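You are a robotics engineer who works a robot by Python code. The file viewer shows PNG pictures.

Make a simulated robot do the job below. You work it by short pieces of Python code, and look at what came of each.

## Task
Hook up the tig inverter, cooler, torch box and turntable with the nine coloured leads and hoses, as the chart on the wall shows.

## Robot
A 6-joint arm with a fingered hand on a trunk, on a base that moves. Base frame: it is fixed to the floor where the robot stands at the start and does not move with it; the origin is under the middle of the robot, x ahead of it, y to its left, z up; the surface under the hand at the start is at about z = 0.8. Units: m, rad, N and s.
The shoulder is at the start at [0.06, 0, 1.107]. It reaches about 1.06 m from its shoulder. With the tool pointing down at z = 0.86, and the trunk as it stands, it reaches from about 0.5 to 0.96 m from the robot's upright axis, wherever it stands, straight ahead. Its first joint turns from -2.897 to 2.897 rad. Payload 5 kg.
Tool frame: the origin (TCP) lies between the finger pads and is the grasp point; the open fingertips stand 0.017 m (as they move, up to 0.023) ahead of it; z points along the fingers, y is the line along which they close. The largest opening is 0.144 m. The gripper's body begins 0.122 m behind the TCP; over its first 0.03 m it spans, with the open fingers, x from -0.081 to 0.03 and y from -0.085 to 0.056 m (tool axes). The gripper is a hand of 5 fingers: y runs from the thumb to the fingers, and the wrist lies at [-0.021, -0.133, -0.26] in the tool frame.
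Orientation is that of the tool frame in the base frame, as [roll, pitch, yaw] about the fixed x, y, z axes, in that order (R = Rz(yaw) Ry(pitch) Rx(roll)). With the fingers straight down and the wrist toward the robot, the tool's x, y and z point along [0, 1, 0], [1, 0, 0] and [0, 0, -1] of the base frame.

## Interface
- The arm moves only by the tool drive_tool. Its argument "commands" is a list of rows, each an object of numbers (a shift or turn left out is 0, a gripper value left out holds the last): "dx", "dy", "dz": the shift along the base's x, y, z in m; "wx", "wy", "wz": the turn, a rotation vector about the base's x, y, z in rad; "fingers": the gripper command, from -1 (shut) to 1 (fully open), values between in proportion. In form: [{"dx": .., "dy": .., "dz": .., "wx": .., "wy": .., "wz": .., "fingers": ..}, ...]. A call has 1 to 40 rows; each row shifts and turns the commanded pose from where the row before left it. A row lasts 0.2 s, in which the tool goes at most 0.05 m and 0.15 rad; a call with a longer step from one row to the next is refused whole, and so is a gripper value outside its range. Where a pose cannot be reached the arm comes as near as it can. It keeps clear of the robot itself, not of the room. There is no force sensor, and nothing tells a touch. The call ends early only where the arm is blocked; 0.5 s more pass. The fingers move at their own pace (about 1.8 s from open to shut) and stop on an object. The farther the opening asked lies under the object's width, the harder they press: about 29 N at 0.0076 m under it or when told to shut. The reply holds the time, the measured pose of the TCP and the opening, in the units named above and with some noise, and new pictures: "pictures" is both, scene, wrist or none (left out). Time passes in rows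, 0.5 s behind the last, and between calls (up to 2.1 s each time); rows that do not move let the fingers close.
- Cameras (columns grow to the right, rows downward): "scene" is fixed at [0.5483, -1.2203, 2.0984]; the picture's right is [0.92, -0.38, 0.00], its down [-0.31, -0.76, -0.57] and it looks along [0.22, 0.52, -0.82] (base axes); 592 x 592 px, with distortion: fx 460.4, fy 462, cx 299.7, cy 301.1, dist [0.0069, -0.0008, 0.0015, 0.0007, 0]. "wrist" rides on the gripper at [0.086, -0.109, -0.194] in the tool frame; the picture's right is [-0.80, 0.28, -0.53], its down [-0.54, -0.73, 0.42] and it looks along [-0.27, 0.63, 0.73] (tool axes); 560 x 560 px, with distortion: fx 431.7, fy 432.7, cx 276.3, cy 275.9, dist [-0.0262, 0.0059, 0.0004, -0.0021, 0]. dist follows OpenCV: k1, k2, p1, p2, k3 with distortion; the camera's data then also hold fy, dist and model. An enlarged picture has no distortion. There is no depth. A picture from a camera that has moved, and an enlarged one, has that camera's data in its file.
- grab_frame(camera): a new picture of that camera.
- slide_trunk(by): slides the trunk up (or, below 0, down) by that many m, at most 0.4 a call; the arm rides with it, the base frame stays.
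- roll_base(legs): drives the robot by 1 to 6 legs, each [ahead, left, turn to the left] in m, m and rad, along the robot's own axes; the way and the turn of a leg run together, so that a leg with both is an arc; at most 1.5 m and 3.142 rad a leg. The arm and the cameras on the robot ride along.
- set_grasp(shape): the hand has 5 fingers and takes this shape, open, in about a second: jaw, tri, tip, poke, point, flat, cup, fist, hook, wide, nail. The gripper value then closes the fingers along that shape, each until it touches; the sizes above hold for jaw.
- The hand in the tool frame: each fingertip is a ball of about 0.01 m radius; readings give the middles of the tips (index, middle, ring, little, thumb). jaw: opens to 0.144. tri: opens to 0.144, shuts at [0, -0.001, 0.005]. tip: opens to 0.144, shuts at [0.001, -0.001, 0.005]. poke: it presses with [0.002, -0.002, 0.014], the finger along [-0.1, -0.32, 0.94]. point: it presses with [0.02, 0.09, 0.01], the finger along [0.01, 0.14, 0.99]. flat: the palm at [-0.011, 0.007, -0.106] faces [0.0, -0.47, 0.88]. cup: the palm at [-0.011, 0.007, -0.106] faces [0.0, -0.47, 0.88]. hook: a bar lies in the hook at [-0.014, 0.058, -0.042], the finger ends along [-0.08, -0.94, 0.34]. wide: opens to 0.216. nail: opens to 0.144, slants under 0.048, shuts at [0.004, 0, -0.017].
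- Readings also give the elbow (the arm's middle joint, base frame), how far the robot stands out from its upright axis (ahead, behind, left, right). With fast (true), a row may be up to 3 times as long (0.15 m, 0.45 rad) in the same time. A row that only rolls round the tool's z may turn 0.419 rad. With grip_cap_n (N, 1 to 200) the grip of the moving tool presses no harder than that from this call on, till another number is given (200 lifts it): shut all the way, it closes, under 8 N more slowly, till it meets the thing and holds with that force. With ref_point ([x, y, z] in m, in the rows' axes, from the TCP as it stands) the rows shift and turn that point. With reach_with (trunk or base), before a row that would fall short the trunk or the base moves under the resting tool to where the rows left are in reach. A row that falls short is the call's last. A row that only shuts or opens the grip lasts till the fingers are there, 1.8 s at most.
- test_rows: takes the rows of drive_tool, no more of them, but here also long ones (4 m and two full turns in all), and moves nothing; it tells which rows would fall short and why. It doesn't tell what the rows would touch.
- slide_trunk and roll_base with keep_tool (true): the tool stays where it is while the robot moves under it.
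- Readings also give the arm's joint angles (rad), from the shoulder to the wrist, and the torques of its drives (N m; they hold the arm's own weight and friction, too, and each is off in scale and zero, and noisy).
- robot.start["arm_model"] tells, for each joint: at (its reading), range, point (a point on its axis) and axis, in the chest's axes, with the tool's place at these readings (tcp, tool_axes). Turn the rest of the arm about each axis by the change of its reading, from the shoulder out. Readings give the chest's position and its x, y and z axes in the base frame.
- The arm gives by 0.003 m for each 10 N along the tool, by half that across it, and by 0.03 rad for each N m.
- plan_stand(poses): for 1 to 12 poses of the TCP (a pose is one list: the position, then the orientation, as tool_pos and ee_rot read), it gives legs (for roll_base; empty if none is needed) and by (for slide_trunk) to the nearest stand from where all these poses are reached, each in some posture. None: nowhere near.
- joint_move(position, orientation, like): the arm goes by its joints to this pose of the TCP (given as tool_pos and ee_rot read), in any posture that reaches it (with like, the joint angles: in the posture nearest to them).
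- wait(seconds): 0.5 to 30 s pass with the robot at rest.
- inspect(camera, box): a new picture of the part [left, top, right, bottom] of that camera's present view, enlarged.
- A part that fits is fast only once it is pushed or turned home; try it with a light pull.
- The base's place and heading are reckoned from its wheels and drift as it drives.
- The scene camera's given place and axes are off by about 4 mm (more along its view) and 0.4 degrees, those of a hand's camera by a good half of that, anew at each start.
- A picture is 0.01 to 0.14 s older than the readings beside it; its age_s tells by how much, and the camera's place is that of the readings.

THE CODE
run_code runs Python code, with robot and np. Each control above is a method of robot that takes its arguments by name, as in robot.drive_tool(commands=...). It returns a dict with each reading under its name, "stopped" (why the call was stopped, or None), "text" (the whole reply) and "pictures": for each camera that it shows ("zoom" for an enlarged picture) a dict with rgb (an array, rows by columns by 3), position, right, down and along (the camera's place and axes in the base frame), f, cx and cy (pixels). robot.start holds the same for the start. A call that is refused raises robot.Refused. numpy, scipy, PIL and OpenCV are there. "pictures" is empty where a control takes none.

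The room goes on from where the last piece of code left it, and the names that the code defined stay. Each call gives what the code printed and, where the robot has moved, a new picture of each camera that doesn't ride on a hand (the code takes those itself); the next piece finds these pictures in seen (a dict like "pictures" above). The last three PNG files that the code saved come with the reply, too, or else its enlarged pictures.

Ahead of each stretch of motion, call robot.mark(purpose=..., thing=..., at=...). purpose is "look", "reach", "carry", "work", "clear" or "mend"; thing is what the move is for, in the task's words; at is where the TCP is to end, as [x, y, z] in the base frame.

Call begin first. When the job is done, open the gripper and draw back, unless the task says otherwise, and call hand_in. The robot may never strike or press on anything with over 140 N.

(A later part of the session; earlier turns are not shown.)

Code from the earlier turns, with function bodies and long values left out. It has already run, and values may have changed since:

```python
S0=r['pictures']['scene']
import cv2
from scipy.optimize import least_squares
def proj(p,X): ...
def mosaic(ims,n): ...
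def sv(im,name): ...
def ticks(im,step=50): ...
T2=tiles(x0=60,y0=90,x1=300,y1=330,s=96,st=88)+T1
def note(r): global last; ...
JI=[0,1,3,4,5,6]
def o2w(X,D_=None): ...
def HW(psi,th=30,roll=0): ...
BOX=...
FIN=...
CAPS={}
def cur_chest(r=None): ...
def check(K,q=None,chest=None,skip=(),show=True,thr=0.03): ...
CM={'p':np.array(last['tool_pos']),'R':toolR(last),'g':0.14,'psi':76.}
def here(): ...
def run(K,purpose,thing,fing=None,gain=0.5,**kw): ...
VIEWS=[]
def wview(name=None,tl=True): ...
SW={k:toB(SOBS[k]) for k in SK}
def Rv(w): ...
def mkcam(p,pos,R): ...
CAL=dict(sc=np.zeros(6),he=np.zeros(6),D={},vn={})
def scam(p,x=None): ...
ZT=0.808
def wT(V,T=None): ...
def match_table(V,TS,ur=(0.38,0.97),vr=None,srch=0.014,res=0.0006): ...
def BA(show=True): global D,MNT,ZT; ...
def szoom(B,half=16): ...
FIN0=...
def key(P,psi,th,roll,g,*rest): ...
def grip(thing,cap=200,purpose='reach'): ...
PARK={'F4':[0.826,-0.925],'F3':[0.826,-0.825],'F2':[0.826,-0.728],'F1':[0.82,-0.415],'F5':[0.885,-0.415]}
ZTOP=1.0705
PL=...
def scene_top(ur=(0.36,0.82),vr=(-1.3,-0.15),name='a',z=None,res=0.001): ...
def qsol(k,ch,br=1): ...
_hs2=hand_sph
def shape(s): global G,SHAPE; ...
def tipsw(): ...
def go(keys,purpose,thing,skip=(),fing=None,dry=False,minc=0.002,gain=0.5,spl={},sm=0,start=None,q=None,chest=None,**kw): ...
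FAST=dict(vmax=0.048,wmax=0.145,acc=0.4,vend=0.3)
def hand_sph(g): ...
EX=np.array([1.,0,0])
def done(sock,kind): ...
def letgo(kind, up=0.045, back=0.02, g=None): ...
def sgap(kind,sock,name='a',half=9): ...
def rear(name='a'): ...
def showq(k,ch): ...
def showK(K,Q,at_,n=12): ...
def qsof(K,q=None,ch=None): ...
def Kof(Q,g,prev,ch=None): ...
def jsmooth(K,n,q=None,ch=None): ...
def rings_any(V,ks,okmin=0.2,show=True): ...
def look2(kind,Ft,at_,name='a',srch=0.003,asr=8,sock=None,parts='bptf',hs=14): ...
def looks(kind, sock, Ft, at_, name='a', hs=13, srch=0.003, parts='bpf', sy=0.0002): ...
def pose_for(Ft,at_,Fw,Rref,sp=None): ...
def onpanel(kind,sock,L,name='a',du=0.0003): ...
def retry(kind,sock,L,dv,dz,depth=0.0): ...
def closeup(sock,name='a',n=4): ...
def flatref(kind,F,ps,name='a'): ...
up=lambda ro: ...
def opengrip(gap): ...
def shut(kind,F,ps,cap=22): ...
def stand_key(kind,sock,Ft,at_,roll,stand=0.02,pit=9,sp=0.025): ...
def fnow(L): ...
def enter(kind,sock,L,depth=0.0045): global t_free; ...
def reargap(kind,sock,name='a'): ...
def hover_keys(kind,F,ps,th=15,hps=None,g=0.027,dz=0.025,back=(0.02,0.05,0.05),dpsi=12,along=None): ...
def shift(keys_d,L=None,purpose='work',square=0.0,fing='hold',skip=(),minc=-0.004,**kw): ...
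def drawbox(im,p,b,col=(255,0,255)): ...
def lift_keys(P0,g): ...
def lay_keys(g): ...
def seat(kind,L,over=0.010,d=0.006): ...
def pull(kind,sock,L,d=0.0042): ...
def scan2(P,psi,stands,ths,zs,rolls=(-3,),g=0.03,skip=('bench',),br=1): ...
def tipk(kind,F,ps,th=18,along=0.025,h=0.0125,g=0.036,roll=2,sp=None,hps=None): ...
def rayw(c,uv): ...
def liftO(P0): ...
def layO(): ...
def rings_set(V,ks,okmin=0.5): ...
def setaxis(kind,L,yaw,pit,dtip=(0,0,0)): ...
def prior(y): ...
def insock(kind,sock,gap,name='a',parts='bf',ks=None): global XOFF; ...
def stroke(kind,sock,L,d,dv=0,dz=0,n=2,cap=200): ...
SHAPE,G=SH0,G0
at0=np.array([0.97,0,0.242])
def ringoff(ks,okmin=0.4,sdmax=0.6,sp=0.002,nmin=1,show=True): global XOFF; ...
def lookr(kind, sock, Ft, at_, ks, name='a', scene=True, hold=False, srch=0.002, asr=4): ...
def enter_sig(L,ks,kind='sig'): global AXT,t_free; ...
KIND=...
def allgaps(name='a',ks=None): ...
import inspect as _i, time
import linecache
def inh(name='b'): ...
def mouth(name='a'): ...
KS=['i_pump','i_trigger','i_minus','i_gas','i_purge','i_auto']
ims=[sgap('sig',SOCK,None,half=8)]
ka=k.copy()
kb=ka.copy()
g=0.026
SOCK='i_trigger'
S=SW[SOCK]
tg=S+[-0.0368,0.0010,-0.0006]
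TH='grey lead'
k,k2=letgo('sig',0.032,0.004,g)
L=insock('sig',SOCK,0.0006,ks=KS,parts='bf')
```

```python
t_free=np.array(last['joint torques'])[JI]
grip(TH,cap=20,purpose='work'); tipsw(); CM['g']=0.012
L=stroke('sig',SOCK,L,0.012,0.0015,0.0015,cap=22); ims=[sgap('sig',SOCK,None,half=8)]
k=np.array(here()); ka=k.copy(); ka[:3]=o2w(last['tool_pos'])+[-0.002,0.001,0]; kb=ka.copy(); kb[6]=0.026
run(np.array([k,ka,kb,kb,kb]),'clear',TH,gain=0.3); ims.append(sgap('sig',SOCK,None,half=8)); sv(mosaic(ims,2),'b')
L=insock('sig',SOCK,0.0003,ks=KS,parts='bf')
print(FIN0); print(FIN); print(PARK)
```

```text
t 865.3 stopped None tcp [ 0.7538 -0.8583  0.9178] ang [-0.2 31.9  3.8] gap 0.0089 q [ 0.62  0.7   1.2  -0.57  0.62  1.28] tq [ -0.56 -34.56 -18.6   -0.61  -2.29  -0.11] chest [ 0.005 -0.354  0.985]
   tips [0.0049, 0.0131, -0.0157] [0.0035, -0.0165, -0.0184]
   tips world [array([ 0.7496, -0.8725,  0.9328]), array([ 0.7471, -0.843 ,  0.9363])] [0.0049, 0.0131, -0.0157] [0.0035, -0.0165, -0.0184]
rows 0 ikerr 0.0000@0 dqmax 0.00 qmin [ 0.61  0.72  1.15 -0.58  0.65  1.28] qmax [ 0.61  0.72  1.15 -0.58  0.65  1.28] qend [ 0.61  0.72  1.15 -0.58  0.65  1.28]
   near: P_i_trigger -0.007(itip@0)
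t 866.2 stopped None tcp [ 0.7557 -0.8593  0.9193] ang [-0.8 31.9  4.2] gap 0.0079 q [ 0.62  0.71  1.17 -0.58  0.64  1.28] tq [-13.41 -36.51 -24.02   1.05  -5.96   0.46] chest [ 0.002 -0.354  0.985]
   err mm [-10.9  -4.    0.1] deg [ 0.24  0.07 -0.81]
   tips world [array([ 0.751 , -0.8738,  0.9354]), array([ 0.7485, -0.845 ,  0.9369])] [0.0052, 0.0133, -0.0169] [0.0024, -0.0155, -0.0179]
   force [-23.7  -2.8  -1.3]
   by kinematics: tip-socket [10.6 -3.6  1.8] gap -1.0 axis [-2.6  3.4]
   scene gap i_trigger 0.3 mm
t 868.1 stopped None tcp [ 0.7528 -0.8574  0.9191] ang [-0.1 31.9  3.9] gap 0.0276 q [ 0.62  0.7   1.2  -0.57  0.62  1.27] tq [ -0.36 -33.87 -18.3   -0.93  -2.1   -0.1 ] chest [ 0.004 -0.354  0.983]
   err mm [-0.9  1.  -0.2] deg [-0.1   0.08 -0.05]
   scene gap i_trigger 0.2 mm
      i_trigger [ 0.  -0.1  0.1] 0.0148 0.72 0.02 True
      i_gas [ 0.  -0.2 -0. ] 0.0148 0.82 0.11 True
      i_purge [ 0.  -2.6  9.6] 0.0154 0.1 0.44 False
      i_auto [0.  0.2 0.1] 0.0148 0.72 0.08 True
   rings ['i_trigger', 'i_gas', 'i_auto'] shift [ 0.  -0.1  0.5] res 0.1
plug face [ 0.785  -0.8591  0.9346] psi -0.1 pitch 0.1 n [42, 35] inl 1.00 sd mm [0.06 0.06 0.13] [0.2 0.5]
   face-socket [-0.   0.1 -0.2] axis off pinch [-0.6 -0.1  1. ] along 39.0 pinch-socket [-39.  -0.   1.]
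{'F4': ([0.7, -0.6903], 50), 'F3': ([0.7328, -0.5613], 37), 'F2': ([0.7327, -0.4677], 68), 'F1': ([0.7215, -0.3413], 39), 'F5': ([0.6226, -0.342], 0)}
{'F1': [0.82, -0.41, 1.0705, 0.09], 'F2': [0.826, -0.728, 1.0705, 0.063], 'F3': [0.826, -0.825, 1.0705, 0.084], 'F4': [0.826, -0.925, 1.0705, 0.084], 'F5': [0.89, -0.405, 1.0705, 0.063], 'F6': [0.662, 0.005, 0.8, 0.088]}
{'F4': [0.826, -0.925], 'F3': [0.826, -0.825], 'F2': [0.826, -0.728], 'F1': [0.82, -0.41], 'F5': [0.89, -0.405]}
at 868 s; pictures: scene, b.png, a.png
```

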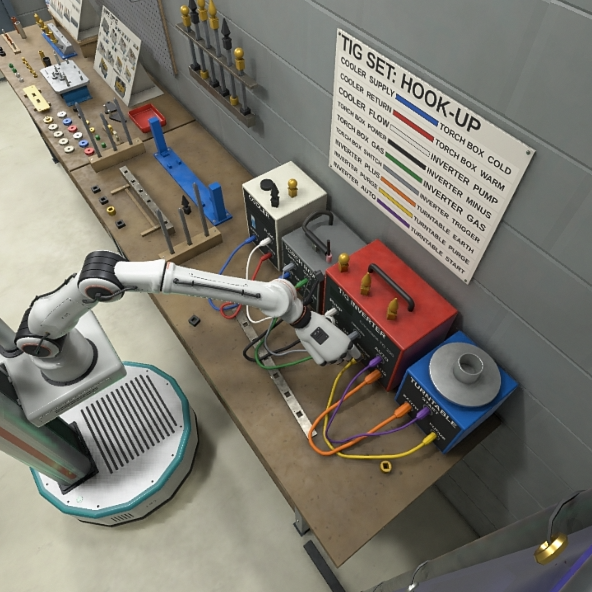

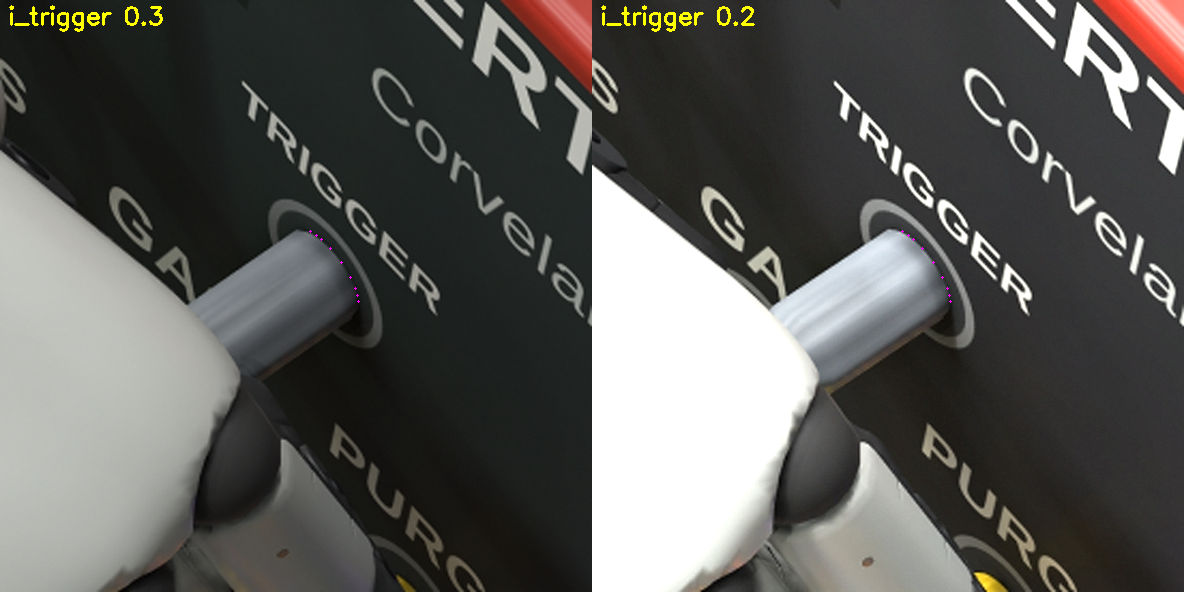

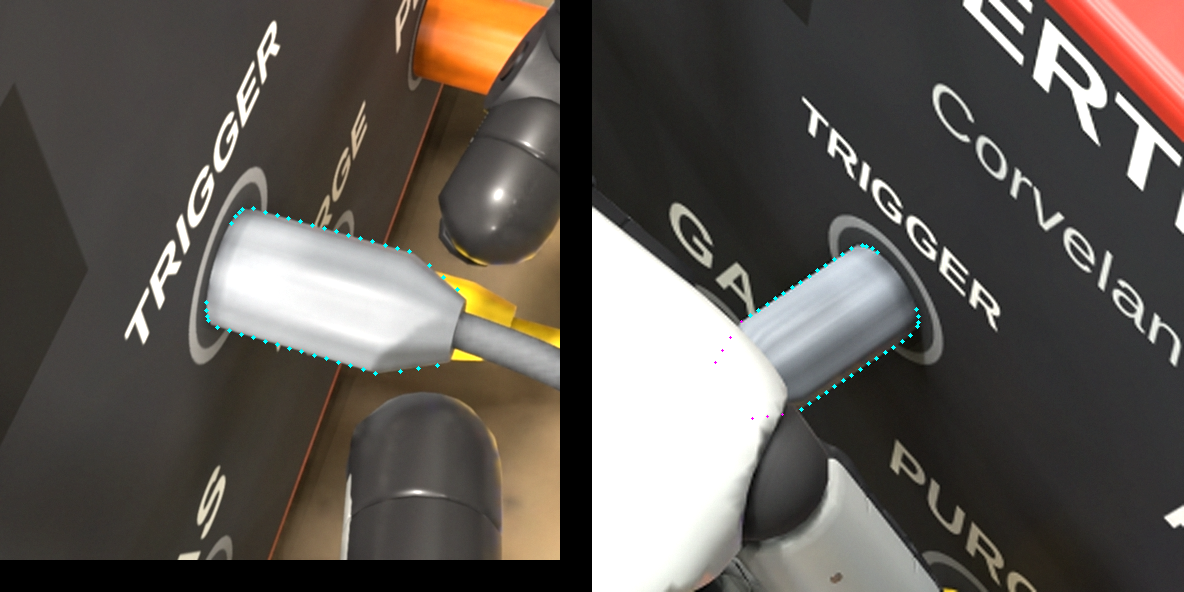

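```python
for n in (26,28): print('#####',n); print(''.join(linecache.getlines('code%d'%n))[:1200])
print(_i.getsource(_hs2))
g=0.05; k,k2=letgo('sig',0.035,0.008,0.026)
keys=[list(k2)+[0.025],key([0.68,-0.78,1.05],5,30,2,0.035),key([0.60,-0.52,1.15],12,32,0,g)]
K=go(keys,'reach',TH,skip=['P_i_trigger'],spl=FAST,dry=True); showK(K,go.Q,at0,n=5)
kk=K[-1]; Rw=HW(*kk[3:6]); cam=mkcam(VIEWS[-1]['w'],kk[:3]+Rw@MNT[0],Rw@MNT[1]); print(cam['position'].round(3))
for n,(c,_) in FIN0.items(): print(n,proj(cam,np.array([[c[0],c[1],0.8],[c[0],c[1],0.93]])).round(0).tolist())
ims=[np.clip(szoom([FIN[n][0],FIN[n][1],1.11],20)['rgb']*1.3,0,255).astype(np.uint8)[::2,::2] for n in ('F1','F5','F2','F3','F4')]; sv(mosaic(ims,5),'a')
```

```text
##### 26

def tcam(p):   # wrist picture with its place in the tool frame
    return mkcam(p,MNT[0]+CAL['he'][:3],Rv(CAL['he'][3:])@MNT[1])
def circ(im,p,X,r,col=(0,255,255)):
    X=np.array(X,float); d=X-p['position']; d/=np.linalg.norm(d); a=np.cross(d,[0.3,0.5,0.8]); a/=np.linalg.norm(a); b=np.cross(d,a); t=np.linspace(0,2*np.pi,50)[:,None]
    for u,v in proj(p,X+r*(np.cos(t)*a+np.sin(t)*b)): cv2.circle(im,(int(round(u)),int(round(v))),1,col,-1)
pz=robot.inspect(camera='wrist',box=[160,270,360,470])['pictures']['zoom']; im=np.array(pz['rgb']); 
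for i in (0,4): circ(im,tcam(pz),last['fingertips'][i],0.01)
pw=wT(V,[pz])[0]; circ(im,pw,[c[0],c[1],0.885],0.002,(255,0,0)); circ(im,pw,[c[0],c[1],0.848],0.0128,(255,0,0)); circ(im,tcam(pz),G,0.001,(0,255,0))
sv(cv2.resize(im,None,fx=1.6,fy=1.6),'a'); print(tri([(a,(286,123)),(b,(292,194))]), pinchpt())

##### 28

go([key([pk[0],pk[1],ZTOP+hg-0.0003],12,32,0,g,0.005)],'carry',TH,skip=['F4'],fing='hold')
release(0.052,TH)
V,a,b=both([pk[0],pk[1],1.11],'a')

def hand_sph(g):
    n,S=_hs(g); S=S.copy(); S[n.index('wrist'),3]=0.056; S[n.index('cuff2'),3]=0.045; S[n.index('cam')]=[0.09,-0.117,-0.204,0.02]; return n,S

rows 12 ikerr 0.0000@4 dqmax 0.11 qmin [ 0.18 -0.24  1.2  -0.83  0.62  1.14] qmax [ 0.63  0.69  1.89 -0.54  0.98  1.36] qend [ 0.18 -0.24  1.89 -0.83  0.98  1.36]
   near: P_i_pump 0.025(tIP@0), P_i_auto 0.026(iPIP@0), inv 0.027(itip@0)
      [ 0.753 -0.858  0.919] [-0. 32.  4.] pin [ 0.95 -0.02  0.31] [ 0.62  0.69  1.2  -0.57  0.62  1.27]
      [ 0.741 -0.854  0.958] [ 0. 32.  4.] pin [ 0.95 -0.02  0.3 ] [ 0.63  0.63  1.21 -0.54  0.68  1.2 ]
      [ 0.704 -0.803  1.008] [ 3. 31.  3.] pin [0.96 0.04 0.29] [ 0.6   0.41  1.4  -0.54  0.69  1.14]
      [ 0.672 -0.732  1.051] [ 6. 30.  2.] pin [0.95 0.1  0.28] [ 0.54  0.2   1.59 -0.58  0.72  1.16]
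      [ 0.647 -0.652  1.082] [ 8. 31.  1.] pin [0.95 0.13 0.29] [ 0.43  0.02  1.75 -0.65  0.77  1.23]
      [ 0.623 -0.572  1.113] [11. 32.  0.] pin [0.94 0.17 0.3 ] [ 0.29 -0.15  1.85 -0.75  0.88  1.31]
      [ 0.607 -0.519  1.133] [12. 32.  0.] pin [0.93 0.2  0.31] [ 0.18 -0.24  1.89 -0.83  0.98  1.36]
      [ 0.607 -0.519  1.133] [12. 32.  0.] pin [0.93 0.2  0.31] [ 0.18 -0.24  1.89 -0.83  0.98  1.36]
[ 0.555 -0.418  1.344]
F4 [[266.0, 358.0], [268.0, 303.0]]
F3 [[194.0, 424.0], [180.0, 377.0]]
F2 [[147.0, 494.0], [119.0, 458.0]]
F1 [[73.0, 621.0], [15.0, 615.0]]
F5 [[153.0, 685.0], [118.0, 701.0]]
at 868 s; pictures: a.png
```

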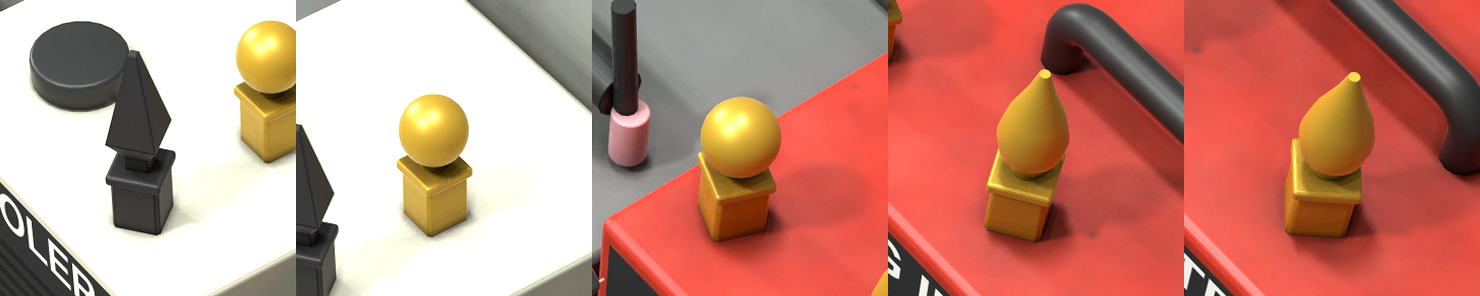

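```python
for P_,ps_,th_ in (([0.60,-0.48,1.18],34,32),([0.58,-0.46,1.18],36,32),([0.62,-0.46,1.2],36,28),([0.56,-0.48,1.18],30,34)):
    kk=np.array(key(P_,ps_,th_,0,0.05)); Rw=HW(*kk[3:6]); cam=mkcam(VIEWS[-1]['w'],kk[:3]+Rw@MNT[0],Rw@MNT[1]); print(P_,ps_,cam['position'].round(3),end=' '); check([kk],q=qsol(kk,cur_chest()))
    print('    ',{n:proj(cam,np.array([[c[0],c[1],0.8],[c[0],c[1],0.93]])).round(0).astype(int).tolist() for n,(c,_) in FIN0.items()})
```

```text
[0.6, -0.48, 1.18] 34 [ 0.52  -0.403  1.374] rows 0 ikerr 0.0000@0 dqmax 0.00 qmin [ 0.28 -0.28  1.85 -0.32  0.87  0.7 ] qmax [ 0.28 -0.28  1.85 -0.32  0.87  0.7 ] qend [ 0.28 -0.28  1.85 -0.32  0.87  0.7 ]
   near: 
     {'F4': [[336, 361], [350, 310]], 'F3': [[255, 395], [254, 347]], 'F2': [[199, 437], [186, 394]], 'F1': [[114, 511], [79, 480]], 'F5': [[156, 589], [128, 575]]}
[0.58, -0.46, 1.18] 36 [ 0.497 -0.385  1.374] rows 0 ikerr 0.0000@0 dqmax 0.00 qmin [ 0.26 -0.34  1.9  -0.31  0.88  0.68] qmax [ 0.26 -0.34  1.9  -0.31  0.88  0.68] qend [ 0.26 -0.34  1.9  -0.31  0.88  0.68]
   near: 
     {'F4': [[342, 347], [356, 295]], 'F3': [[262, 377], [262, 327]], 'F2': [[206, 414], [196, 368]], 'F1': [[124, 480], [93, 443]], 'F5': [[162, 554], [137, 532]]}
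[0.62, -0.46, 1.2] 36 [ 0.548 -0.377  1.395] rows 0 ikerr 0.0000@0 dqmax 0.00 qmin [ 0.2  -0.2   1.71 -0.44  1.01  0.7 ] qmax [ 0.2  -0.2   1.71 -0.44  1.01  0.7 ] qend [ 0.2  -0.2   1.71 -0.44  1.01  0.7 ]
   near: 
     {'F4': [[339, 368], [360, 322]], 'F3': [[260, 397], [267, 353]], 'F2': [[204, 435], [200, 395]], 'F1': [[119, 503], [95, 474]], 'F5': [[159, 581], [142, 569]]}
[0.56, -0.48, 1.18] 30 [ 0.48  -0.401  1.373] rows 0 ikerr 0.0000@0 dqmax 0.00 qmin [ 0.28 -0.41  1.96 -0.36  0.86  0.8 ] qmax [ 0.28 -0.41  1.96 -0.36  0.86  0.8 ] qend [ 0.28 -0.41  1.96 -0.36  0.86  0.8 ]
   near: 
     {'F4': [[315, 342], [322, 290]], 'F3': [[238, 381], [230, 331]], 'F2': [[185, 425], [166, 379]], 'F1': [[106, 501], [66, 467]], 'F5': [[151, 570], [118, 551]]}
at 868 s; pictures: none, as the robot has not moved
```

```python
TH='finial in front of the sockets'
keys=[list(k2)+[0.025],key([0.68,-0.77,1.06],8,30,2,0.05),key([0.595,-0.465,1.19],36,31,0,0.12)]
go(keys,'reach',TH,skip=['P_i_trigger'],spl=FAST); shape('tip'); XOFF=np.zeros(6)
VC=wview('b'); match_table(VC,T2,srch=0.012,vr=(-0.9,-0.2)); rings_set(VC,list(SW.keys())[:15]); BA()
TS=scene_top((0.45,0.85),(-0.95,-0.2),'a',res=0.0006)
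```

```text
rows 13 ikerr 0.0000@4 dqmax 0.11 qmin [ 0.25 -0.29  1.2  -0.57  0.62  0.67] qmax [ 0.63  0.69  1.83 -0.32  0.92  1.27] qend [ 0.25 -0.29  1.83 -0.34  0.92  0.67]
   near: P_i_pump 0.025(tIP@0), P_i_auto 0.026(iPIP@0), inv 0.027(itip@0)
t 871.9 stopped None tcp [ 0.6002 -0.4611  1.1744] ang [35.8 31.1  0.1] gap 0.1227 q [ 0.26 -0.28  1.83 -0.32  0.91  0.66] tq [  0.07 -12.74 -18.33  -0.32  -2.55  -0.07] chest [ 0.004 -0.353  0.983]
   err mm [-0.   0.1  1. ] deg [ 0.13 -0.04 -0.21]
t 872.8 stopped None tcp [ 0.5999 -0.4613  1.1745] ang [35.7 31.3  0.1] gap 0.1327 q [ 0.26 -0.29  1.83 -0.32  0.91  0.66] tq [ -0.07 -12.66 -18.29  -0.29  -2.37  -0.12] chest [ 0.004 -0.353  0.983]
matches 10 10 median [ 0.1 -0.1]
   c_supply [ 0.  -0.1  0.7] 0.0148 0.78 0.06 True
   c_return [ 0.  -0.1  0.5] 0.0148 0.56 0.03 True
   c_flow [ 0.  -0.2  0.2] 0.0148 0.71 0.02 True
   t_cold [ 0.  -0.3  0.2] 0.0148 0.78 0.03 True
   t_warm [ 0.  -0.4 -0. ] 0.0148 0.47 0.25 False
   t_power [ 0.  -1.2 -0.4] 0.0155 0.47 0.22 False
   t_switch [ 0.  -0.4  0.1] 0.0149 0.72 0.04 True
   t_gas [ 0.  -0.6 -0. ] 0.0148 0.76 0.04 True
   i_minus [ 0.  -0.9 -0.4] 0.015 0.49 0.13 False
   i_gas [ 0.  -2.9 -2. ] 0.0145 0.17 0.37 False
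   i_purge [  0.  -18.   20.3] 0.0363 0.07 0.19 False
   i_plus [ 0. -8.  8.] 0.0152 0.0 nan False
   i_pump [  0.  -34.2  22.5] 0.0153 0.01 0.0 False
   i_trigger [  0.  -15.    3.4] 0.0152 0.0 nan False
   i_auto [ 0. -8.  8.] 0.0152 0.0 nan False
rms 0.45 views 26 scene [12.7  7.4 -9.4  0.5  2.5  0.4] 
he [ 1.2  1.9  0.2  1.6 -3.4  0.6] +- [0.5 0.3 1.  0.5 0.4 0.8] D [ -7.6 -10.1   0.   -2.1] rows 0.8596 0.9346 ZT 0.7999 +- 0.0011 span 0.8846
at 883 s; pictures: scene, b.png, a.png
```

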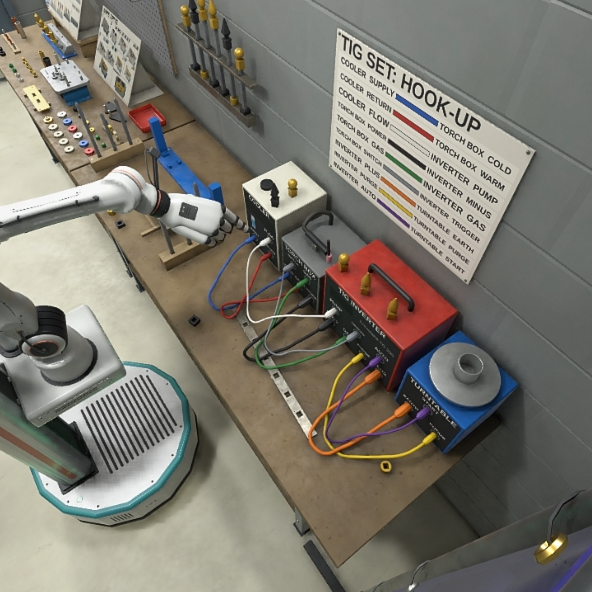

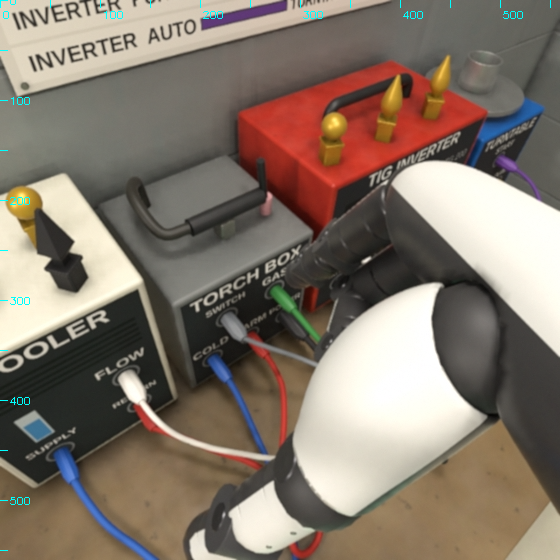

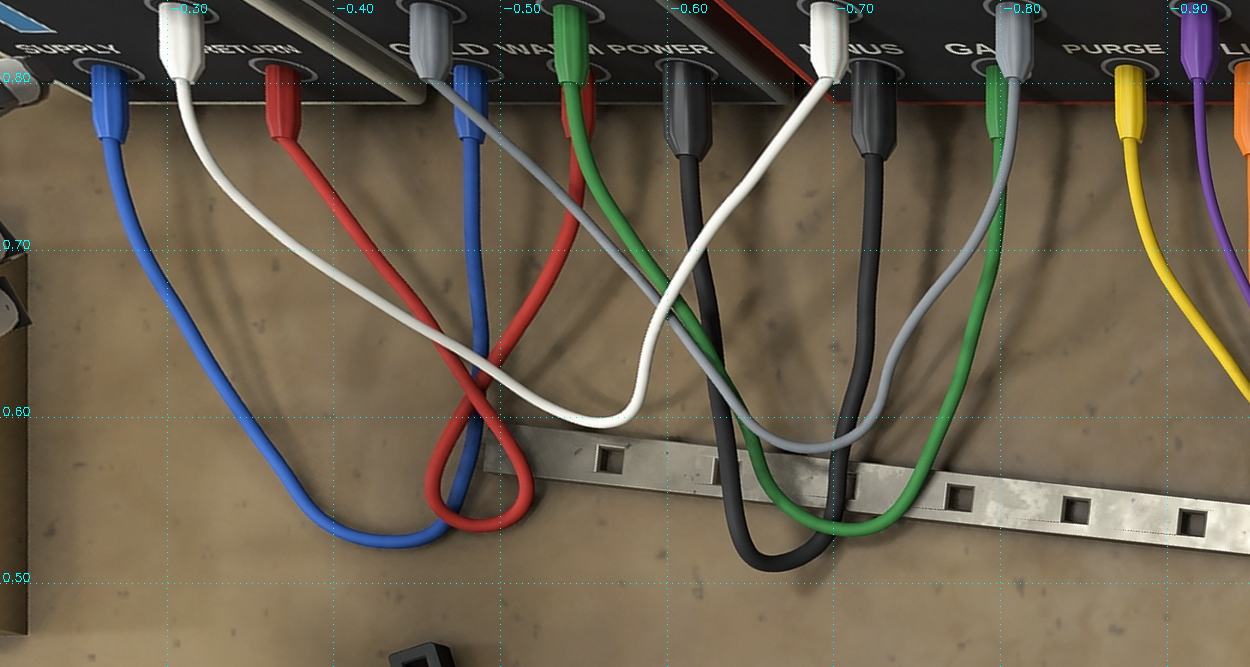

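```python
z=robot.inspect(camera='wrist',box=[40,260,340,560])['pictures']['zoom']; ZC=wT(VC,[z])[0]
im=cv2.resize(np.array(z['rgb']),(1120,1120),interpolation=cv2.INTER_CUBIC); sv(ticks(im),'a'); print(z['rgb'].shape)
n_,S_=hand_sph(0.026); print([(a,tuple(b.round(3))) for a,b in zip(n_,S_)])
```

```text
(560, 560, 3)
[('itip', (np.float64(0.0), np.float64(0.023), np.float64(0.005), np.float64(0.01))), ('iDIP', (np.float64(0.001), np.float64(0.031), np.float64(-0.018), np.float64(0.011))), ('iPIP', (np.float64(0.003), np.float64(0.046), np.float64(-0.053), np.float64(0.012))), ('iPP', (np.float64(0.006), np.float64(0.049), np.float64(-0.085), np.float64(0.013))), ('iMCP', (np.float64(0.01), np.float64(0.05), np.float64(-0.115), np.float64(0.017))), ('ttip', (np.float64(0.0), np.float64(-0.023), np.float64(0.004), np.float64(0.01))), ('tIP', (np.float64(0.0), np.float64(-0.03), np.float64(-0.024), np.float64(0.012))), ('tPP', (np.float64(0.0), np.float64(-0.036), np.float64(-0.048), np.float64(0.013))), ('tMCP', (np.float64(0.0), np.float64(-0.042), np.float64(-0.072), np.float64(0.016))), ('tbase', (np.float64(0.006), np.float64(-0.048), np.float64(-0.11), np.float64(0.026))), ('mPIP', (np.float64(-0.015), np.float64(0.052), np.float64(-0.036), np.float64(0.012))), ('rPIP', (np.float64(-0.038), np.float64(0.04), np.float64(-0.043), np.float64(0.012))), ('lPIP', (np.float64(-0.06), np.float64(0.027), np.float64(-0.057), np.float64(0.012))), ('mDIP', (np.float64(-0.014), np.float64(0.018), np.float64(-0.045), np.float64(0.011))), ('rDIP', (np.float64(-0.037), np.float64(0.008), np.float64(-0.055), np.float64(0.011))), ('lDIP', (np.float64(-0.056), np.float64(0.002), np.float64(-0.066), np.float64(0.011))), ('mtip', (np.float64(-0.013), np.float64(-0.005), np.float64(-0.06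), np.float64(0.011))), ('rtip', (np.float64(-0.036), np.float64(-0.011), np.float64(-0.072), np.float64(0.011))), ('ltip', (np.float64(-0.052), np.float64(-0.012), np.float64(-0.081), np.float64(0.011))), ('mPP', (np.float64(-0.015), np.float64(0.052), np.float64(-0.075), np.float64(0.013))), ('rPP', (np.float64(-0.039), np.float64(0.042), np.float64(-0.08), np.float64(0.013))), ('lPP', (np.float64(-0.062), np.float64(0.028), np.float64(-0.085), np.float64(0.013))), ('p1', (np.float64(0.002), np.float64(0.025), np.float64(-0.135), np.float64(0.03))), ('p2', (np.float64(-0.052), np.float64(0.02), np.float64(-0.125), np.float64(0.03))), ('p3', (np.float64(0.0), np.float64(-0.045), np.float64(-0.15), np.float64(0.032))), ('p4', (np.float64(-0.05), np.float64(-0.04), np.float64(-0.15), np.float64(0.032))), ('cuff', (np.float64(-0.021), np.float64(-0.082), np.float64(-0.192), np.float64(0.042))), ('cuff2', (np.float64(-0.021), np.float64(-0.108), np.float64(-0.227), np.float64(0.045))), ('wrist', (np.float64(-0.021), np.float64(-0.133), np.float64(-0.26), np.float64(0.056))), ('cam', (np.float64(0.09), np.float64(-0.117), np.float64(-0.204), np.float64(0.02)))]
at 885 s; pictures: a.png
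```

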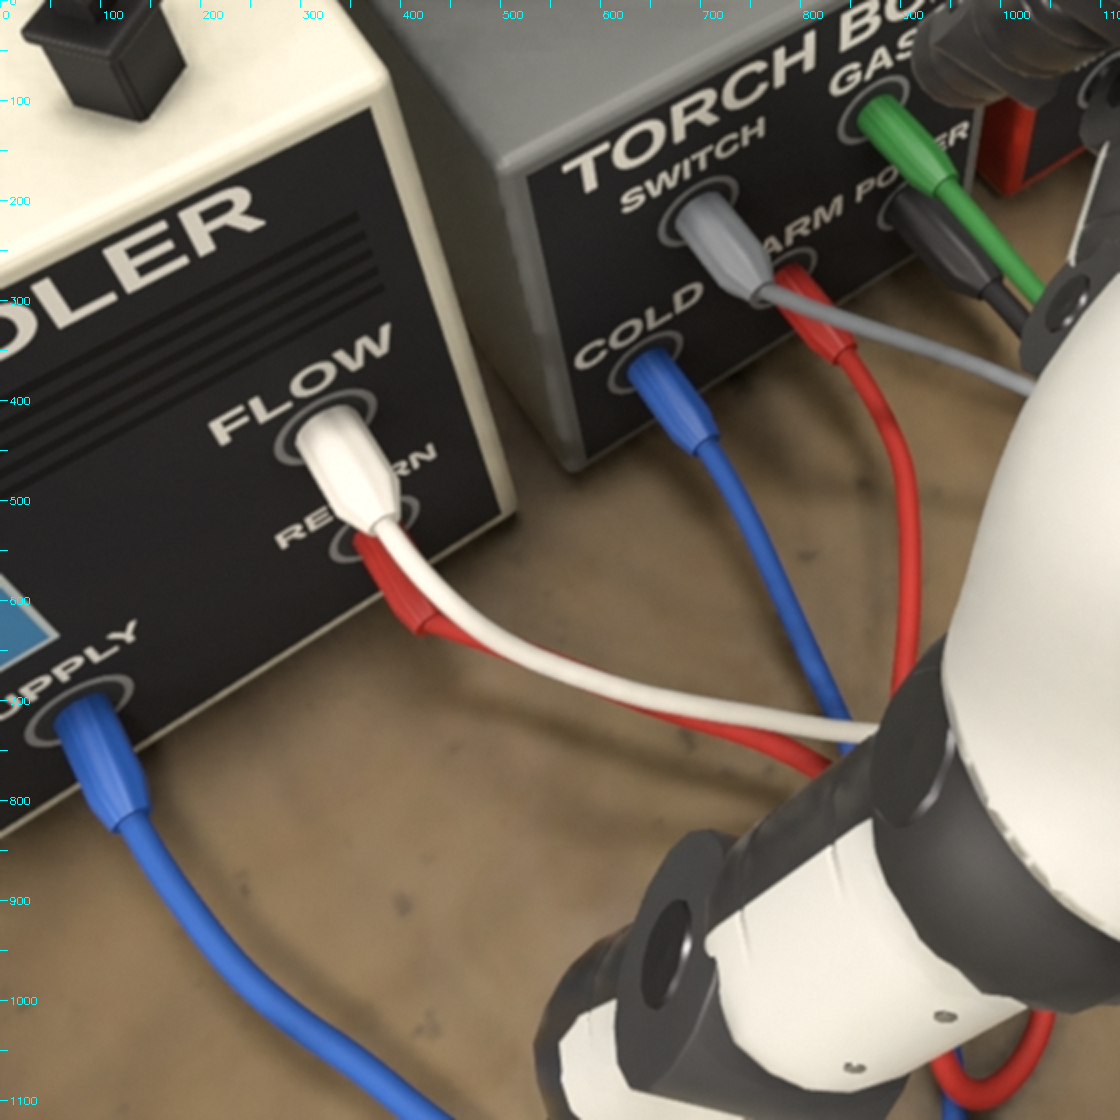

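```python
TOP={'blue':[(111,140),(117,190),(135,240),(165,295),(205,360),(250,425),(290,485),(320,520),(355,537),(395,541),(435,533),(455,505),(468,460),(476,410),(480,350),(478,290),(473,230),(471,180),(471,140)],
'red':[(285,140),(320,180),(370,245),(420,315),(465,375),(500,425),(522,465),(524,495),(505,520),(475,526),(447,517),(433,490),(440,455),(465,415),(495,370),(530,310),(560,260),(576,210),(580,175),(580,140)],
'white':[(183,82),(190,125),(210,170),(245,212),(300,255),(370,298),(440,340),(500,378),(555,410),(600,422),(630,412),(642,375),(652,335),(675,290),(705,235),(745,190),(790,130),(828,80)],
'grey':[(432,80),(480,120),(540,175),(600,240),(660,305),(710,370),(750,422),(780,443),(815,448),(855,435),(878,405),(890,360),(915,320),(950,275),(985,220),(1007,165),(1014,115),(1015,80)],
'green':[(571,85),(577,130),(595,180),(625,235),(665,290),(705,345),(735,400),(755,455),(775,495),(810,522),(850,529),(890,518),(920,480),(945,415),(968,350),(988,280),(998,200),(1000,140)],
'black':[(689,158),(692,210),(702,270),(712,340),(720,410),(728,480),(738,530),(752,558),(775,564),(805,558),(830,530),(838,470),(848,410),(862,350),(870,280),(873,210),(874,158)]}
ENDS={'blue':('c_supply','t_cold'),'red':('c_return','t_warm'),'white':('c_flow','i_pump'),'grey':('t_switch','i_trigger'),'green':('t_gas','i_gas'),'black':('t_power','i_minus')}
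CR={'blue':0.0042,'red':0.0042,'green':0.0042,'white':0.0032,'grey':0.0032,'black':0.005}
W1_={'blue':[(130,822),(170,885),(215,945),(265,995),(340,1047),(420,1103),(707,447),(745,515),(780,595),(815,675),(845,745)],
'red':[(425,625),(470,640),(700,720),(760,742),(820,767),(845,352),(878,405),(902,465),(910,540),(909,620),(903,685),(945,1070),(975,1100),(1020,1075),(1042,1020)],
'white':[(384,523),(420,570),(470,620),(530,657),(610,688),(700,709),(790,724),(870,733)],
'grey':[(767,293),(830,317),(900,338),(970,364),(1030,389)],'green':[(944,186),(990,240),(1035,297)],'black':[(990,290),(1025,333)]}
W2_={'grey':[(45,0),(100,85),(150,165),(190,230),(215,280),(232,307),(245,312),(260,295),(285,260),(320,230),(360,205),(385,180),(394,140)],
'green':[(151,35),(160,90),(175,160),(192,230),(205,290),(321,160),(322,200),(315,245),(305,275)],
'black':[(152,125),(165,200),(185,275),(205,330),(218,370),(217,400),(266,150),(268,200),(258,260),(243,315),(228,375)],'red':[(75,102),(65,135),(40,170),(0,200)]}
Rw=HW(58.1,3.2,1.9); cam2=mkcam(VC['w'],np.array([0.5028,-0.6676,0.9337])+Rw@(MNT[0]+CAL['he'][:3]),Rw@Rv(CAL['he'][3:])@MNT[1])
from scipy.interpolate import CubicSpline
C0=scam(S0)['position']; CAB={}
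def dens(P,n=8):
    s=np.arange(len(P)); return CubicSpline(s,P)(np.linspace(0,len(P)-1,(len(P)-1)*n+1))
def segd(q,Pl):
    a=Pl[:-1][None]; b=Pl[1:][None]; q=q[:,None]; t=np.clip(((q-a)*(b-a)).sum(-1)/(((b-a)**2).sum(-1)+1e-12),0,1); return np.linalg.norm(q-a-t[...,None]*(b-a),axis=-1).min(1)
def fitcab(nm,obs):
    B=np.array([[0.85-0.0006*y,-0.2-0.0006*x,ZT+0.006] for x,y in TOP[nm]]); z0,z1=SW[ENDS[nm][0]][2],SW[ENDS[nm][1]][2]; n=len(B)
    s=np.r_[0,np.cumsum(np.linalg.norm(np.diff(B,axis=0),axis=1))]; lo=ZT+{'white':0.025,'grey':0.03,'green':0.02,'red':0.02}.get(nm,0.008); w=lambda d: np.clip(1-d/0.2,0,1)**1.3
    zp=lo+(z0-lo)*w(s)+(z1-lo)*w(s[-1]-s)
    P=lambda z: C0+(B-C0)*((z-C0[2])/(B[:,2]-C0[2]))[:,None]
    def res(z):
        X=P(z); Dn=dens(X,5); ds=np.diff(s); cur=np.diff(np.diff(z)/ds)
        out=[[(z[0]-z0)/0.001,(z[-1]-z1)/0.001],cur/0.25,(z-zp)/0.03,np.minimum(z-ZT-CR[nm],0)/0.001]
        for cam,q,sd in obs: out.append(segd(np.array(q,float),proj(cam,Dn))/sd)
        return np.concatenate(out)
    r=least_squares(res,zp,x_scale=0.005,loss='soft_l1',f_scale=1.5); CAB[nm]=dens(P(r.x),4); print(nm,'rms %.2f'%np.sqrt(np.mean(r.fun**2)),'len %.3f'%np.linalg.norm(np.diff(CAB[nm],axis=0),axis=1).sum()); print('   ',' '.join('(%.3f,%.3f,%.3f)'%tuple(p) for p in P(r.x)))
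OBS={nm:[(ZC,np.array(W1_[nm])/2,1.2)]+([(cam2,W2_[nm],3.0)] if nm in W2_ else []) for nm in TOP}
for nm in TOP: fitcab(nm,OBS[nm])
COL={'blue':(40,90,230),'red':(220,40,40),'white':(255,255,255),'grey':(150,150,170),'green':(40,170,60),'black':(10,10,10)}
def plan(name='a',spots={},hand=None,ur=(0.52,0.80),vr=(-0.86,-0.26),res=0.0005):
    H,W=int((ur[1]-ur[0])/res),int((vr[1]-vr[0])/res); im=np.full((H,W,3),(150,125,95),np.uint8); px=lambda p:(int((vr[1]-p[1])/res),int((ur[1]-p[0])/res))
    cv2.line(im,px([0.785,vr[0]]),px([0.785,vr[1]]),(0,0,0),2)
    items=[(p[2],p,CR[nm],COL[nm]) for nm in CAB for p in dens(CAB[nm],3)]
    for nm in ENDS:
        for s in ENDS[nm]:
            m=PL[KIND[s]]; items+=[(SW[s][2],SW[s]-[d,0,0],m['rb'],COL[nm]) for d in np.arange(m['rb'],m['Lb']+m['Lt']-0.004,0.002)]
    for z,p,r,c in sorted(items,key=lambda x:x[0]): cv2.circle(im,px(p),int(r/res),c,-1)
    for nm in CAB:
        for p in CAB[nm][::4]: cv2.putText(im,'%d'%round((p[2]-ZT)*1000),px(p),0,0.4,(255,255,0),1)
    for n,(c,_) in FIN0.items(): cv2.circle(im,px(c),int(0.05/res),(0,255,255),1); cv2.circle(im,px(c),3,(0,255,255),-1); cv2.putText(im,n,px(c),0,0.6,(0,255,255),2)
    for n,c in spots.items(): cv2.circle(im,px(c),int(0.016/res),(255,200,0),2)
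    if hand is not None:
        for p,r in zip(*hand): 
            if p[2]<0.97: cv2.circle(im,px(p),int(r/res),(255,0,255),1); cv2.putText(im,'%d'%round((p[2]-ZT)*1000),px(p),0,0.35,(255,0,255),1)
    sv(im,name)
plan()
```

```text
blue rms 0.25 len 0.535
    (0.745,-0.310,0.859) (0.716,-0.313,0.858) (0.690,-0.318,0.852) (0.660,-0.330,0.846) (0.625,-0.347,0.837) (0.590,-0.363,0.824) (0.557,-0.380,0.814) (0.537,-0.395,0.810) (0.527,-0.414,0.807) (0.525,-0.437,0.806) (0.530,-0.461,0.806) (0.547,-0.474,0.808) (0.573,-0.484,0.811) (0.601,-0.493,0.817) (0.634,-0.501,0.826) (0.666,-0.506,0.836) (0.697,-0.511,0.848) (0.723,-0.515,0.856) (0.745,-0.517,0.860)
red rms 0.55 len 0.533
    (0.745,-0.409,0.858) (0.724,-0.425,0.852) (0.688,-0.452,0.849) (0.648,-0.479,0.847) (0.616,-0.499,0.837) (0.590,-0.511,0.823) (0.569,-0.517,0.813) (0.553,-0.516,0.808) (0.538,-0.503,0.806) (0.534,-0.487,0.809) (0.538,-0.473,0.814) (0.552,-0.471,0.822) (0.572,-0.477,0.825) (0.595,-0.493,0.827) (0.621,-0.511,0.829) (0.654,-0.538,0.838) (0.680,-0.560,0.846) (0.707,-0.574,0.853) (0.726,-0.578,0.856) (0.745,-0.580,0.859)
white rms 0.53 len 0.546
    (0.746,-0.410,0.934) (0.723,-0.412,0.933) (0.701,-0.419,0.928) (0.681,-0.432,0.920) (0.662,-0.452,0.906) (0.645,-0.477,0.885) (0.627,-0.504,0.867) (0.611,-0.527,0.849) (0.596,-0.551,0.835) (0.591,-0.573,0.829) (0.597,-0.590,0.827) (0.619,-0.598,0.828) (0.641,-0.606,0.833) (0.664,-0.625,0.843) (0.690,-0.652,0.860) (0.708,-0.686,0.881) (0.730,-0.725,0.909) (0.747,-0.758,0.935)
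grey rms 0.81 len 0.539
    (0.747,-0.544,0.935) (0.731,-0.562,0.922) (0.705,-0.587,0.909) (0.674,-0.613,0.896) (0.641,-0.641,0.887) (0.608,-0.662,0.874) (0.582,-0.679,0.862) (0.572,-0.691,0.853) (0.572,-0.707,0.842) (0.582,-0.725,0.832) (0.600,-0.739,0.833) (0.621,-0.754,0.850) (0.638,-0.777,0.870) (0.655,-0.808,0.896) (0.678,-0.836,0.917) (0.705,-0.851,0.925) (0.730,-0.857,0.930) (0.747,-0.859,0.935)
green rms 0.53 len 0.535
    (0.744,-0.619,0.934) (0.722,-0.620,0.930) (0.699,-0.623,0.919) (0.673,-0.633,0.908) (0.647,-0.647,0.893) (0.622,-0.659,0.873) (0.595,-0.669,0.859) (0.567,-0.673,0.845) (0.546,-0.680,0.835) (0.532,-0.697,0.828) (0.529,-0.718,0.824) (0.536,-0.741,0.822) (0.558,-0.759,0.823) (0.595,-0.776,0.828) (0.631,-0.793,0.836) (0.669,-0.808,0.845) (0.712,-0.818,0.853) (0.745,-0.821,0.860)
black rms 1.07 len 0.508
    (0.735,-0.642,0.859) (0.706,-0.642,0.855) (0.672,-0.646,0.853) (0.631,-0.652,0.853) (0.591,-0.656,0.852) (0.554,-0.655,0.840) (0.527,-0.656,0.831) (0.511,-0.661,0.825) (0.509,-0.673,0.821) (0.513,-0.688,0.815) (0.532,-0.699,0.808) (0.568,-0.702,0.805) (0.598,-0.719,0.827) (0.629,-0.733,0.841) (0.667,-0.743,0.852) (0.705,-0.747,0.857) (0.734,-0.749,0.860)
at 885 s; pictures: a.png
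```

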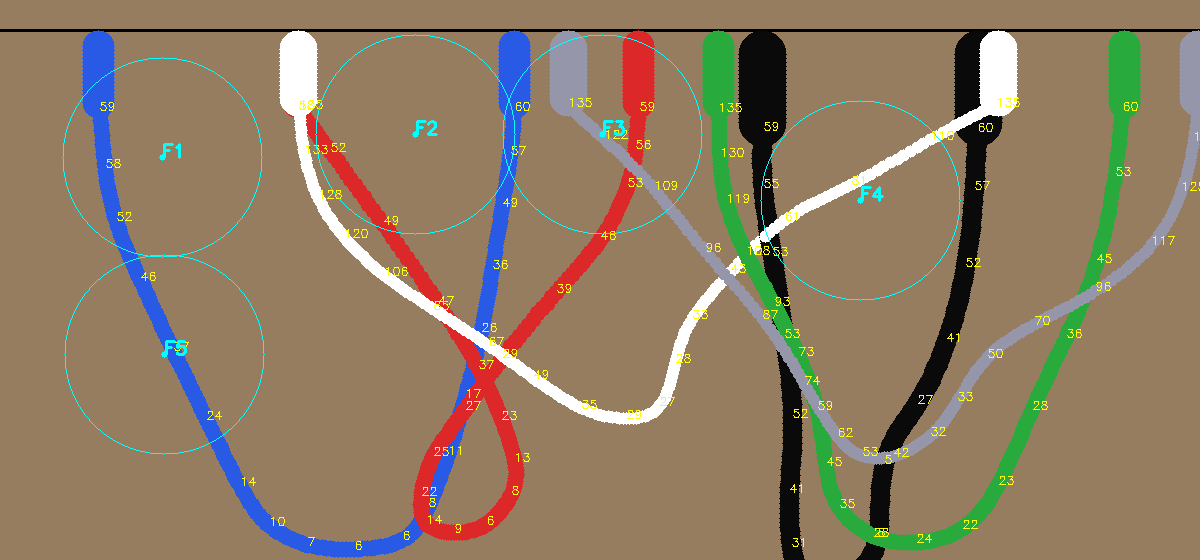

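```python
def fitcab(nm,obs,fix={}):
    B=np.array([[0.85-0.0006*y,-0.2-0.0006*x,ZT+0.006] for x,y in TOP[nm]]); z0,z1=SW[ENDS[nm][0]][2],SW[ENDS[nm][1]][2]
    s=np.r_[0,np.cumsum(np.linalg.norm(np.diff(B,axis=0),axis=1))]; lo=ZT+{'white':0.025,'grey':0.03,'green':0.02,'red':0.02}.get(nm,0.008); w=lambda d: np.clip(1-d/0.2,0,1)**1.3
    zp=lo+(z0-lo)*w(s)+(z1-lo)*w(s[-1]-s)
    P=lambda z: C0+(B-C0)*((z-C0[2])/(B[:,2]-C0[2]))[:,None]
    def res(z):
        X=P(z); Dn=dens(X,5); ds=np.diff(s); cur=np.diff(np.diff(z)/ds)
        out=[[(z[0]-z0)/0.001,(z[-1]-z1)/0.001],cur/0.25,(z-zp)/0.04,np.minimum(z-ZT-CR[nm],0)/0.001,[(z[i]-v)/0.002 for i,v in fix.items()]]
        for cam,q,sd in obs: out.append(segd(np.array(q,float),proj(cam,Dn))/sd)
        return np.concatenate(out)
    r=least_squares(res,zp,x_scale=0.005,loss='soft_l1',f_scale=1.5); CAB[nm]=dens(P(r.x),4); print(nm,'rms %.2f'%np.sqrt(np.mean(r.fun**2)),'len %.3f'%np.linalg.norm(np.diff(CAB[nm],axis=0),axis=1).sum()); print('   ',' '.join('(%.3f,%.3f,%.3f)'%tuple(p) for p in P(r.x)))
fitcab('white',OBS['white'],{13:0.900,14:0.913,15:0.918})
from scipy.spatial import cKDTree
from scipy.ndimage import map_coordinates
def obst():
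    pts=[];rr=[]
    for nm in CAB:
        P=dens(CAB[nm],2); pts.append(P); rr.append(np.full(len(P),CR[nm]))
    for s in SW:
        m=PL[KIND[s]]; ds=np.arange(0.002,m['Lb']+m['Lt']-0.003,0.003); pts.append(SW[s]-ds[:,None]*EX); rr.append(np.interp(ds,[0,m['Lb'],m['Lb']+m['Lt']],[m['rb'],m['rb'],m['rt']]))
    return np.vstack(pts),np.concatenate(rr)
GO=np.array([0.46,-0.98,0.80]); GR_=0.003; GN=(140,290,150)
def field():
    global DF
    P,r=obst(); X=np.stack(np.meshgrid(*[GO[i]+GR_*np.arange(GN[i]) for i in range(3)],indexing='ij'),-1).reshape(-1,3).astype(np.float32); d=np.full(len(X),0.06,np.float32)
    for lo,hi in ((0,0.0036),(0.0036,0.0052),(0.0052,0.0075),(0.0075,0.009),(0.009,0.0105),(0.0105,0.02)):
        k=(r>=lo)&(r<hi)
        if k.any():
            dd,i=cKDTree(P[k]).query(X,distance_upper_bound=0.075,workers=-1); ok=np.isfinite(dd); d[ok]=np.minimum(d[ok],dd[ok]-r[k][i[ok]])
    DF=d.reshape(GN)
t0=time.time(); field(); print(time.time()-t0)
plan()
```

```text
white rms 0.60 len 0.531
    (0.746,-0.410,0.934) (0.723,-0.412,0.933) (0.701,-0.419,0.928) (0.681,-0.432,0.920) (0.662,-0.452,0.906) (0.645,-0.477,0.885) (0.627,-0.504,0.867) (0.609,-0.531,0.855) (0.592,-0.560,0.851) (0.584,-0.588,0.854) (0.588,-0.608,0.859) (0.606,-0.621,0.870) (0.625,-0.634,0.883) (0.645,-0.656,0.900) (0.671,-0.680,0.913) (0.694,-0.705,0.918) (0.723,-0.734,0.927) (0.747,-0.758,0.935)
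5.930118560791016
at 885 s; pictures: a.png
```

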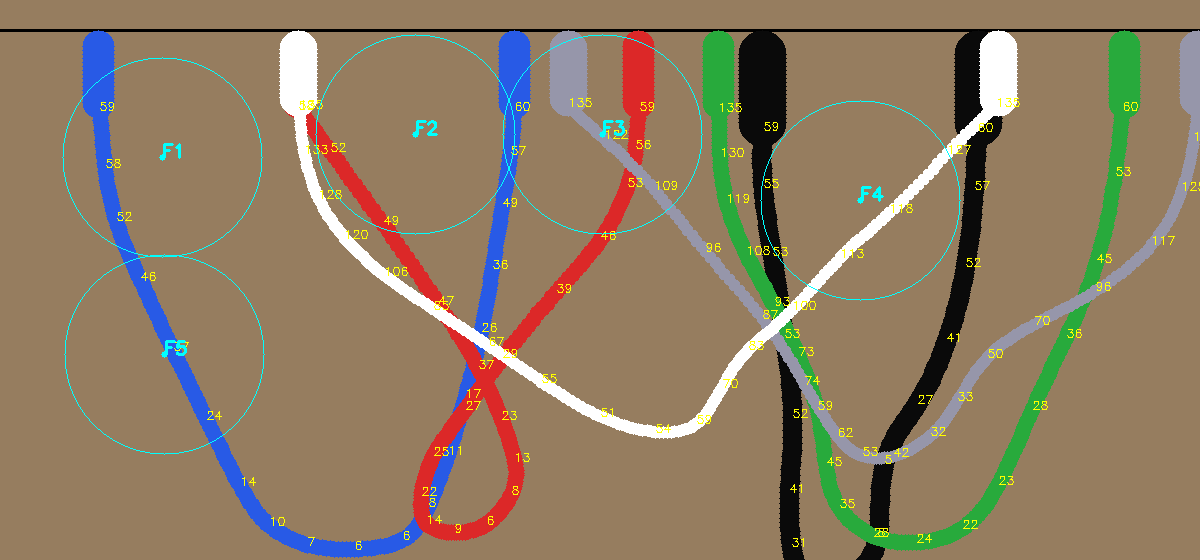

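```python
def hs2(g):
    n,S=hand_sph(g); ix=n.index; ch=[('itip','iDIP'),('iDIP','iPIP'),('iPIP','iPP'),('iPP','iMCP'),('ttip','tIP'),('tIP','tPP'),('tPP','tMCP'),('tMCP','tbase'),('mPIP','mDIP'),('rPIP','rDIP'),('lPIP','lDIP'),('mPIP','mPP'),('rPIP','rPP'),('lPIP','lPP'),('mPP','p1'),('rPP','p2'),('lPP','p2'),('mDIP','mtip')]
    ex=[];en=[]
    for a,b in ch:
        for t in ((0.33,0.67) if np.linalg.norm(S[ix(a),:3]-S[ix(b),:3])>0.03 else (0.5,)): ex.append(S[ix(a)]*(1-t)+S[ix(b)]*t); en.append(a+'+')
    return n+en,np.vstack([S,ex])
FB=['cooler','cap','tbox','inv','handle','rack','pk1','pk2','pk3','post1']
def dist(X,caps=(),bench=True):
    sh=X.shape[:-1]; X=X.reshape(-1,3); I=np.rint((X-GO)/GR_).astype(int); ok=((I>=0)&(I<GN)).all(1); d=np.full(len(X),0.06); d[ok]=DF[I[ok,0],I[ok,1],I[ok,2]]
    for k in FB:
        b=BOX[k]; e=np.maximum(np.array(b[0::2])-X,X-np.array(b[1::2])); d=np.minimum(d,np.linalg.norm(np.maximum(e,0),axis=1)+np.minimum(e.max(1),0))
    if bench: d=np.minimum(d,X[:,2]-ZT)
    for a,b,r in caps:
        t=np.clip((X-a)@(b-a)/((b-a)@(b-a)),0,1); d=np.minimum(d,np.linalg.norm(X-a-t[:,None]*(b-a),axis=1)-r)
    return d.reshape(sh)
FS={'ball':np.array([(0.010,0.0135),(0.025,0.016),(0.048,0.0135)]),'pear':np.array([(0.010,0.0135),(0.025,0.016),(0.048,0.0135),(0.062,0.009),(0.078,0.004)]),'spear':np.array([(0.010,0.0135),(0.025,0.016),(0.05,0.015),(0.065,0.01),(0.084,0.004)])}
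FT={'F1':'spear','F2':'ball','F3':'pear','F4':'pear','F5':'ball'}; HG={'F1':0.052,'F2':0.0475,'F3':0.0475,'F4':0.0475,'F5':0.0475}
DIRS=[np.array([0,0,1.])]+[np.array([np.sin(t)*np.cos(a),np.sin(t)*np.sin(a),np.cos(t)]) for t in np.radians([15,30,45]) for a in np.radians(np.arange(0,360,45))]
def fcap(c,z,h): return (np.array([c[0],c[1],z+0.012]),np.array([c[0],c[1],z+h-0.012]),0.015)
def search(n,psis,caps=(),rad=0.04,ths=range(-10,71,10),rolls=range(-40,41,10),top=400,st=0.005):
    c0=np.array(FIN0[n][0]); gx=np.arange(-rad,rad+1e-9,st); sp=np.array([c0+[a,b] for a in gx for b in gx if np.hypot(a,b)<=rad+1e-9]); fs=FS[FT[n]]
    fc=(dist(np.stack([np.c_[sp,np.full(len(sp),ZT+z)] for z,_ in fs],1),caps,bench=False)-fs[:,1]).min(1); sp,fc=sp[fc>0.005],fc[fc>0.005]
    _,So=hs2(0.036); _,Sc=hs2(0.025); Pn=np.c_[sp,np.full(len(sp),ZT+HG[n])]; out=[]; pk=np.array(FIN[n][:2]+[ZTOP+HG[n]]); _,Sp=hs2(0.045)
    pcaps=[CAPS[k] for k in ('torch','tcap','those')]+[fcap(f,f[2],f[3]) for k,f in FIN.items() if k!=n and f[2]>1]
    for ps in psis:
        for th in ths:
            for ro in rolls:
                Rw=HW(ps,th,ro); pc=(dist(pk+(Sp[:,:3]-G)@Rw.T,[(np.array(a),np.array(b),r) for a,b,r in pcaps])-Sp[:,3]).min()
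                if pc<0.004: continue
                c=(dist(Pn[:,None]+((So[:,:3]-G)@Rw.T)[None],caps)-So[:,3]).min(1)
                for i in np.argsort(-np.minimum(c,0.012)+0.02*np.linalg.norm(sp-c0,axis=1))[:3]: out.append((min(c[i],fc[i]),i,ps,th,ro,pc))
    out.sort(key=lambda x:-x[0]); res=[]; ss=np.arange(0.01,0.15,0.012); Dv=np.array(DIRS)
    for c,i,ps,th,ro,pc in out[:top]:
        Rw=HW(ps,th,ro); off=Dv[:,None,None]*ss[None,:,None,None]
        Xh=Pn[i]+(So[:,:3]-G)@Rw.T; Xf=np.c_[np.tile(sp[i],(len(fs),1)),ZT+fs[:,0]]
        ch=(dist(Xh+off,caps)-So[:,3]).min((1,2)); cf=(dist(Xf+off,caps,bench=False)-fs[:,1]).min((1,2)); ca=np.minimum(ch,cf); j=np.argmax(np.minimum(ca,0.012)-1e-4*np.arange(len(ca))/len(ca))
        res.append(dict(c=min(c,ca[j]),cend=c,spot=sp[i],off=np.linalg.norm(sp[i]-c0),psi=ps,th=th,ro=ro,dir=Dv[j],pc=pc,fc=fc[i]))
    res.sort(key=lambda r:-(min(r['c'],0.012)-0.02*r['off']-2e-5*abs(r['ro'])-1e-5*abs(r['th']-25))); return res
def showr(R,n=12):
    for r in R[:n]: print('  c %.1f end %.1f fin %.1f pick %.1f'%(r['c']*1e3,r['cend']*1e3,r['fc']*1e3,r['pc']*1e3),r['spot'].round(3),'off %.0f'%(r['off']*1e3),'psi',r['psi'],'th',r['th'],'ro',r['ro'],'dir',r['dir'].round(2))
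RES={}
for n,ps in (('F1',[-52,38,128]),('F5',range(-90,121,15)),('F2',range(-120,121,15)),('F3',range(-120,121,15)),('F4',range(-120,121,15))):
    t0=time.time(); RES[n]=search(n,ps); print(n,round(time.time()-t0)); showr(RES[n],8)
```

```text
F1 0
F5 1
F2 1
F3 1
F4 1
at 885 s; pictures: none, as the robot has not moved
```

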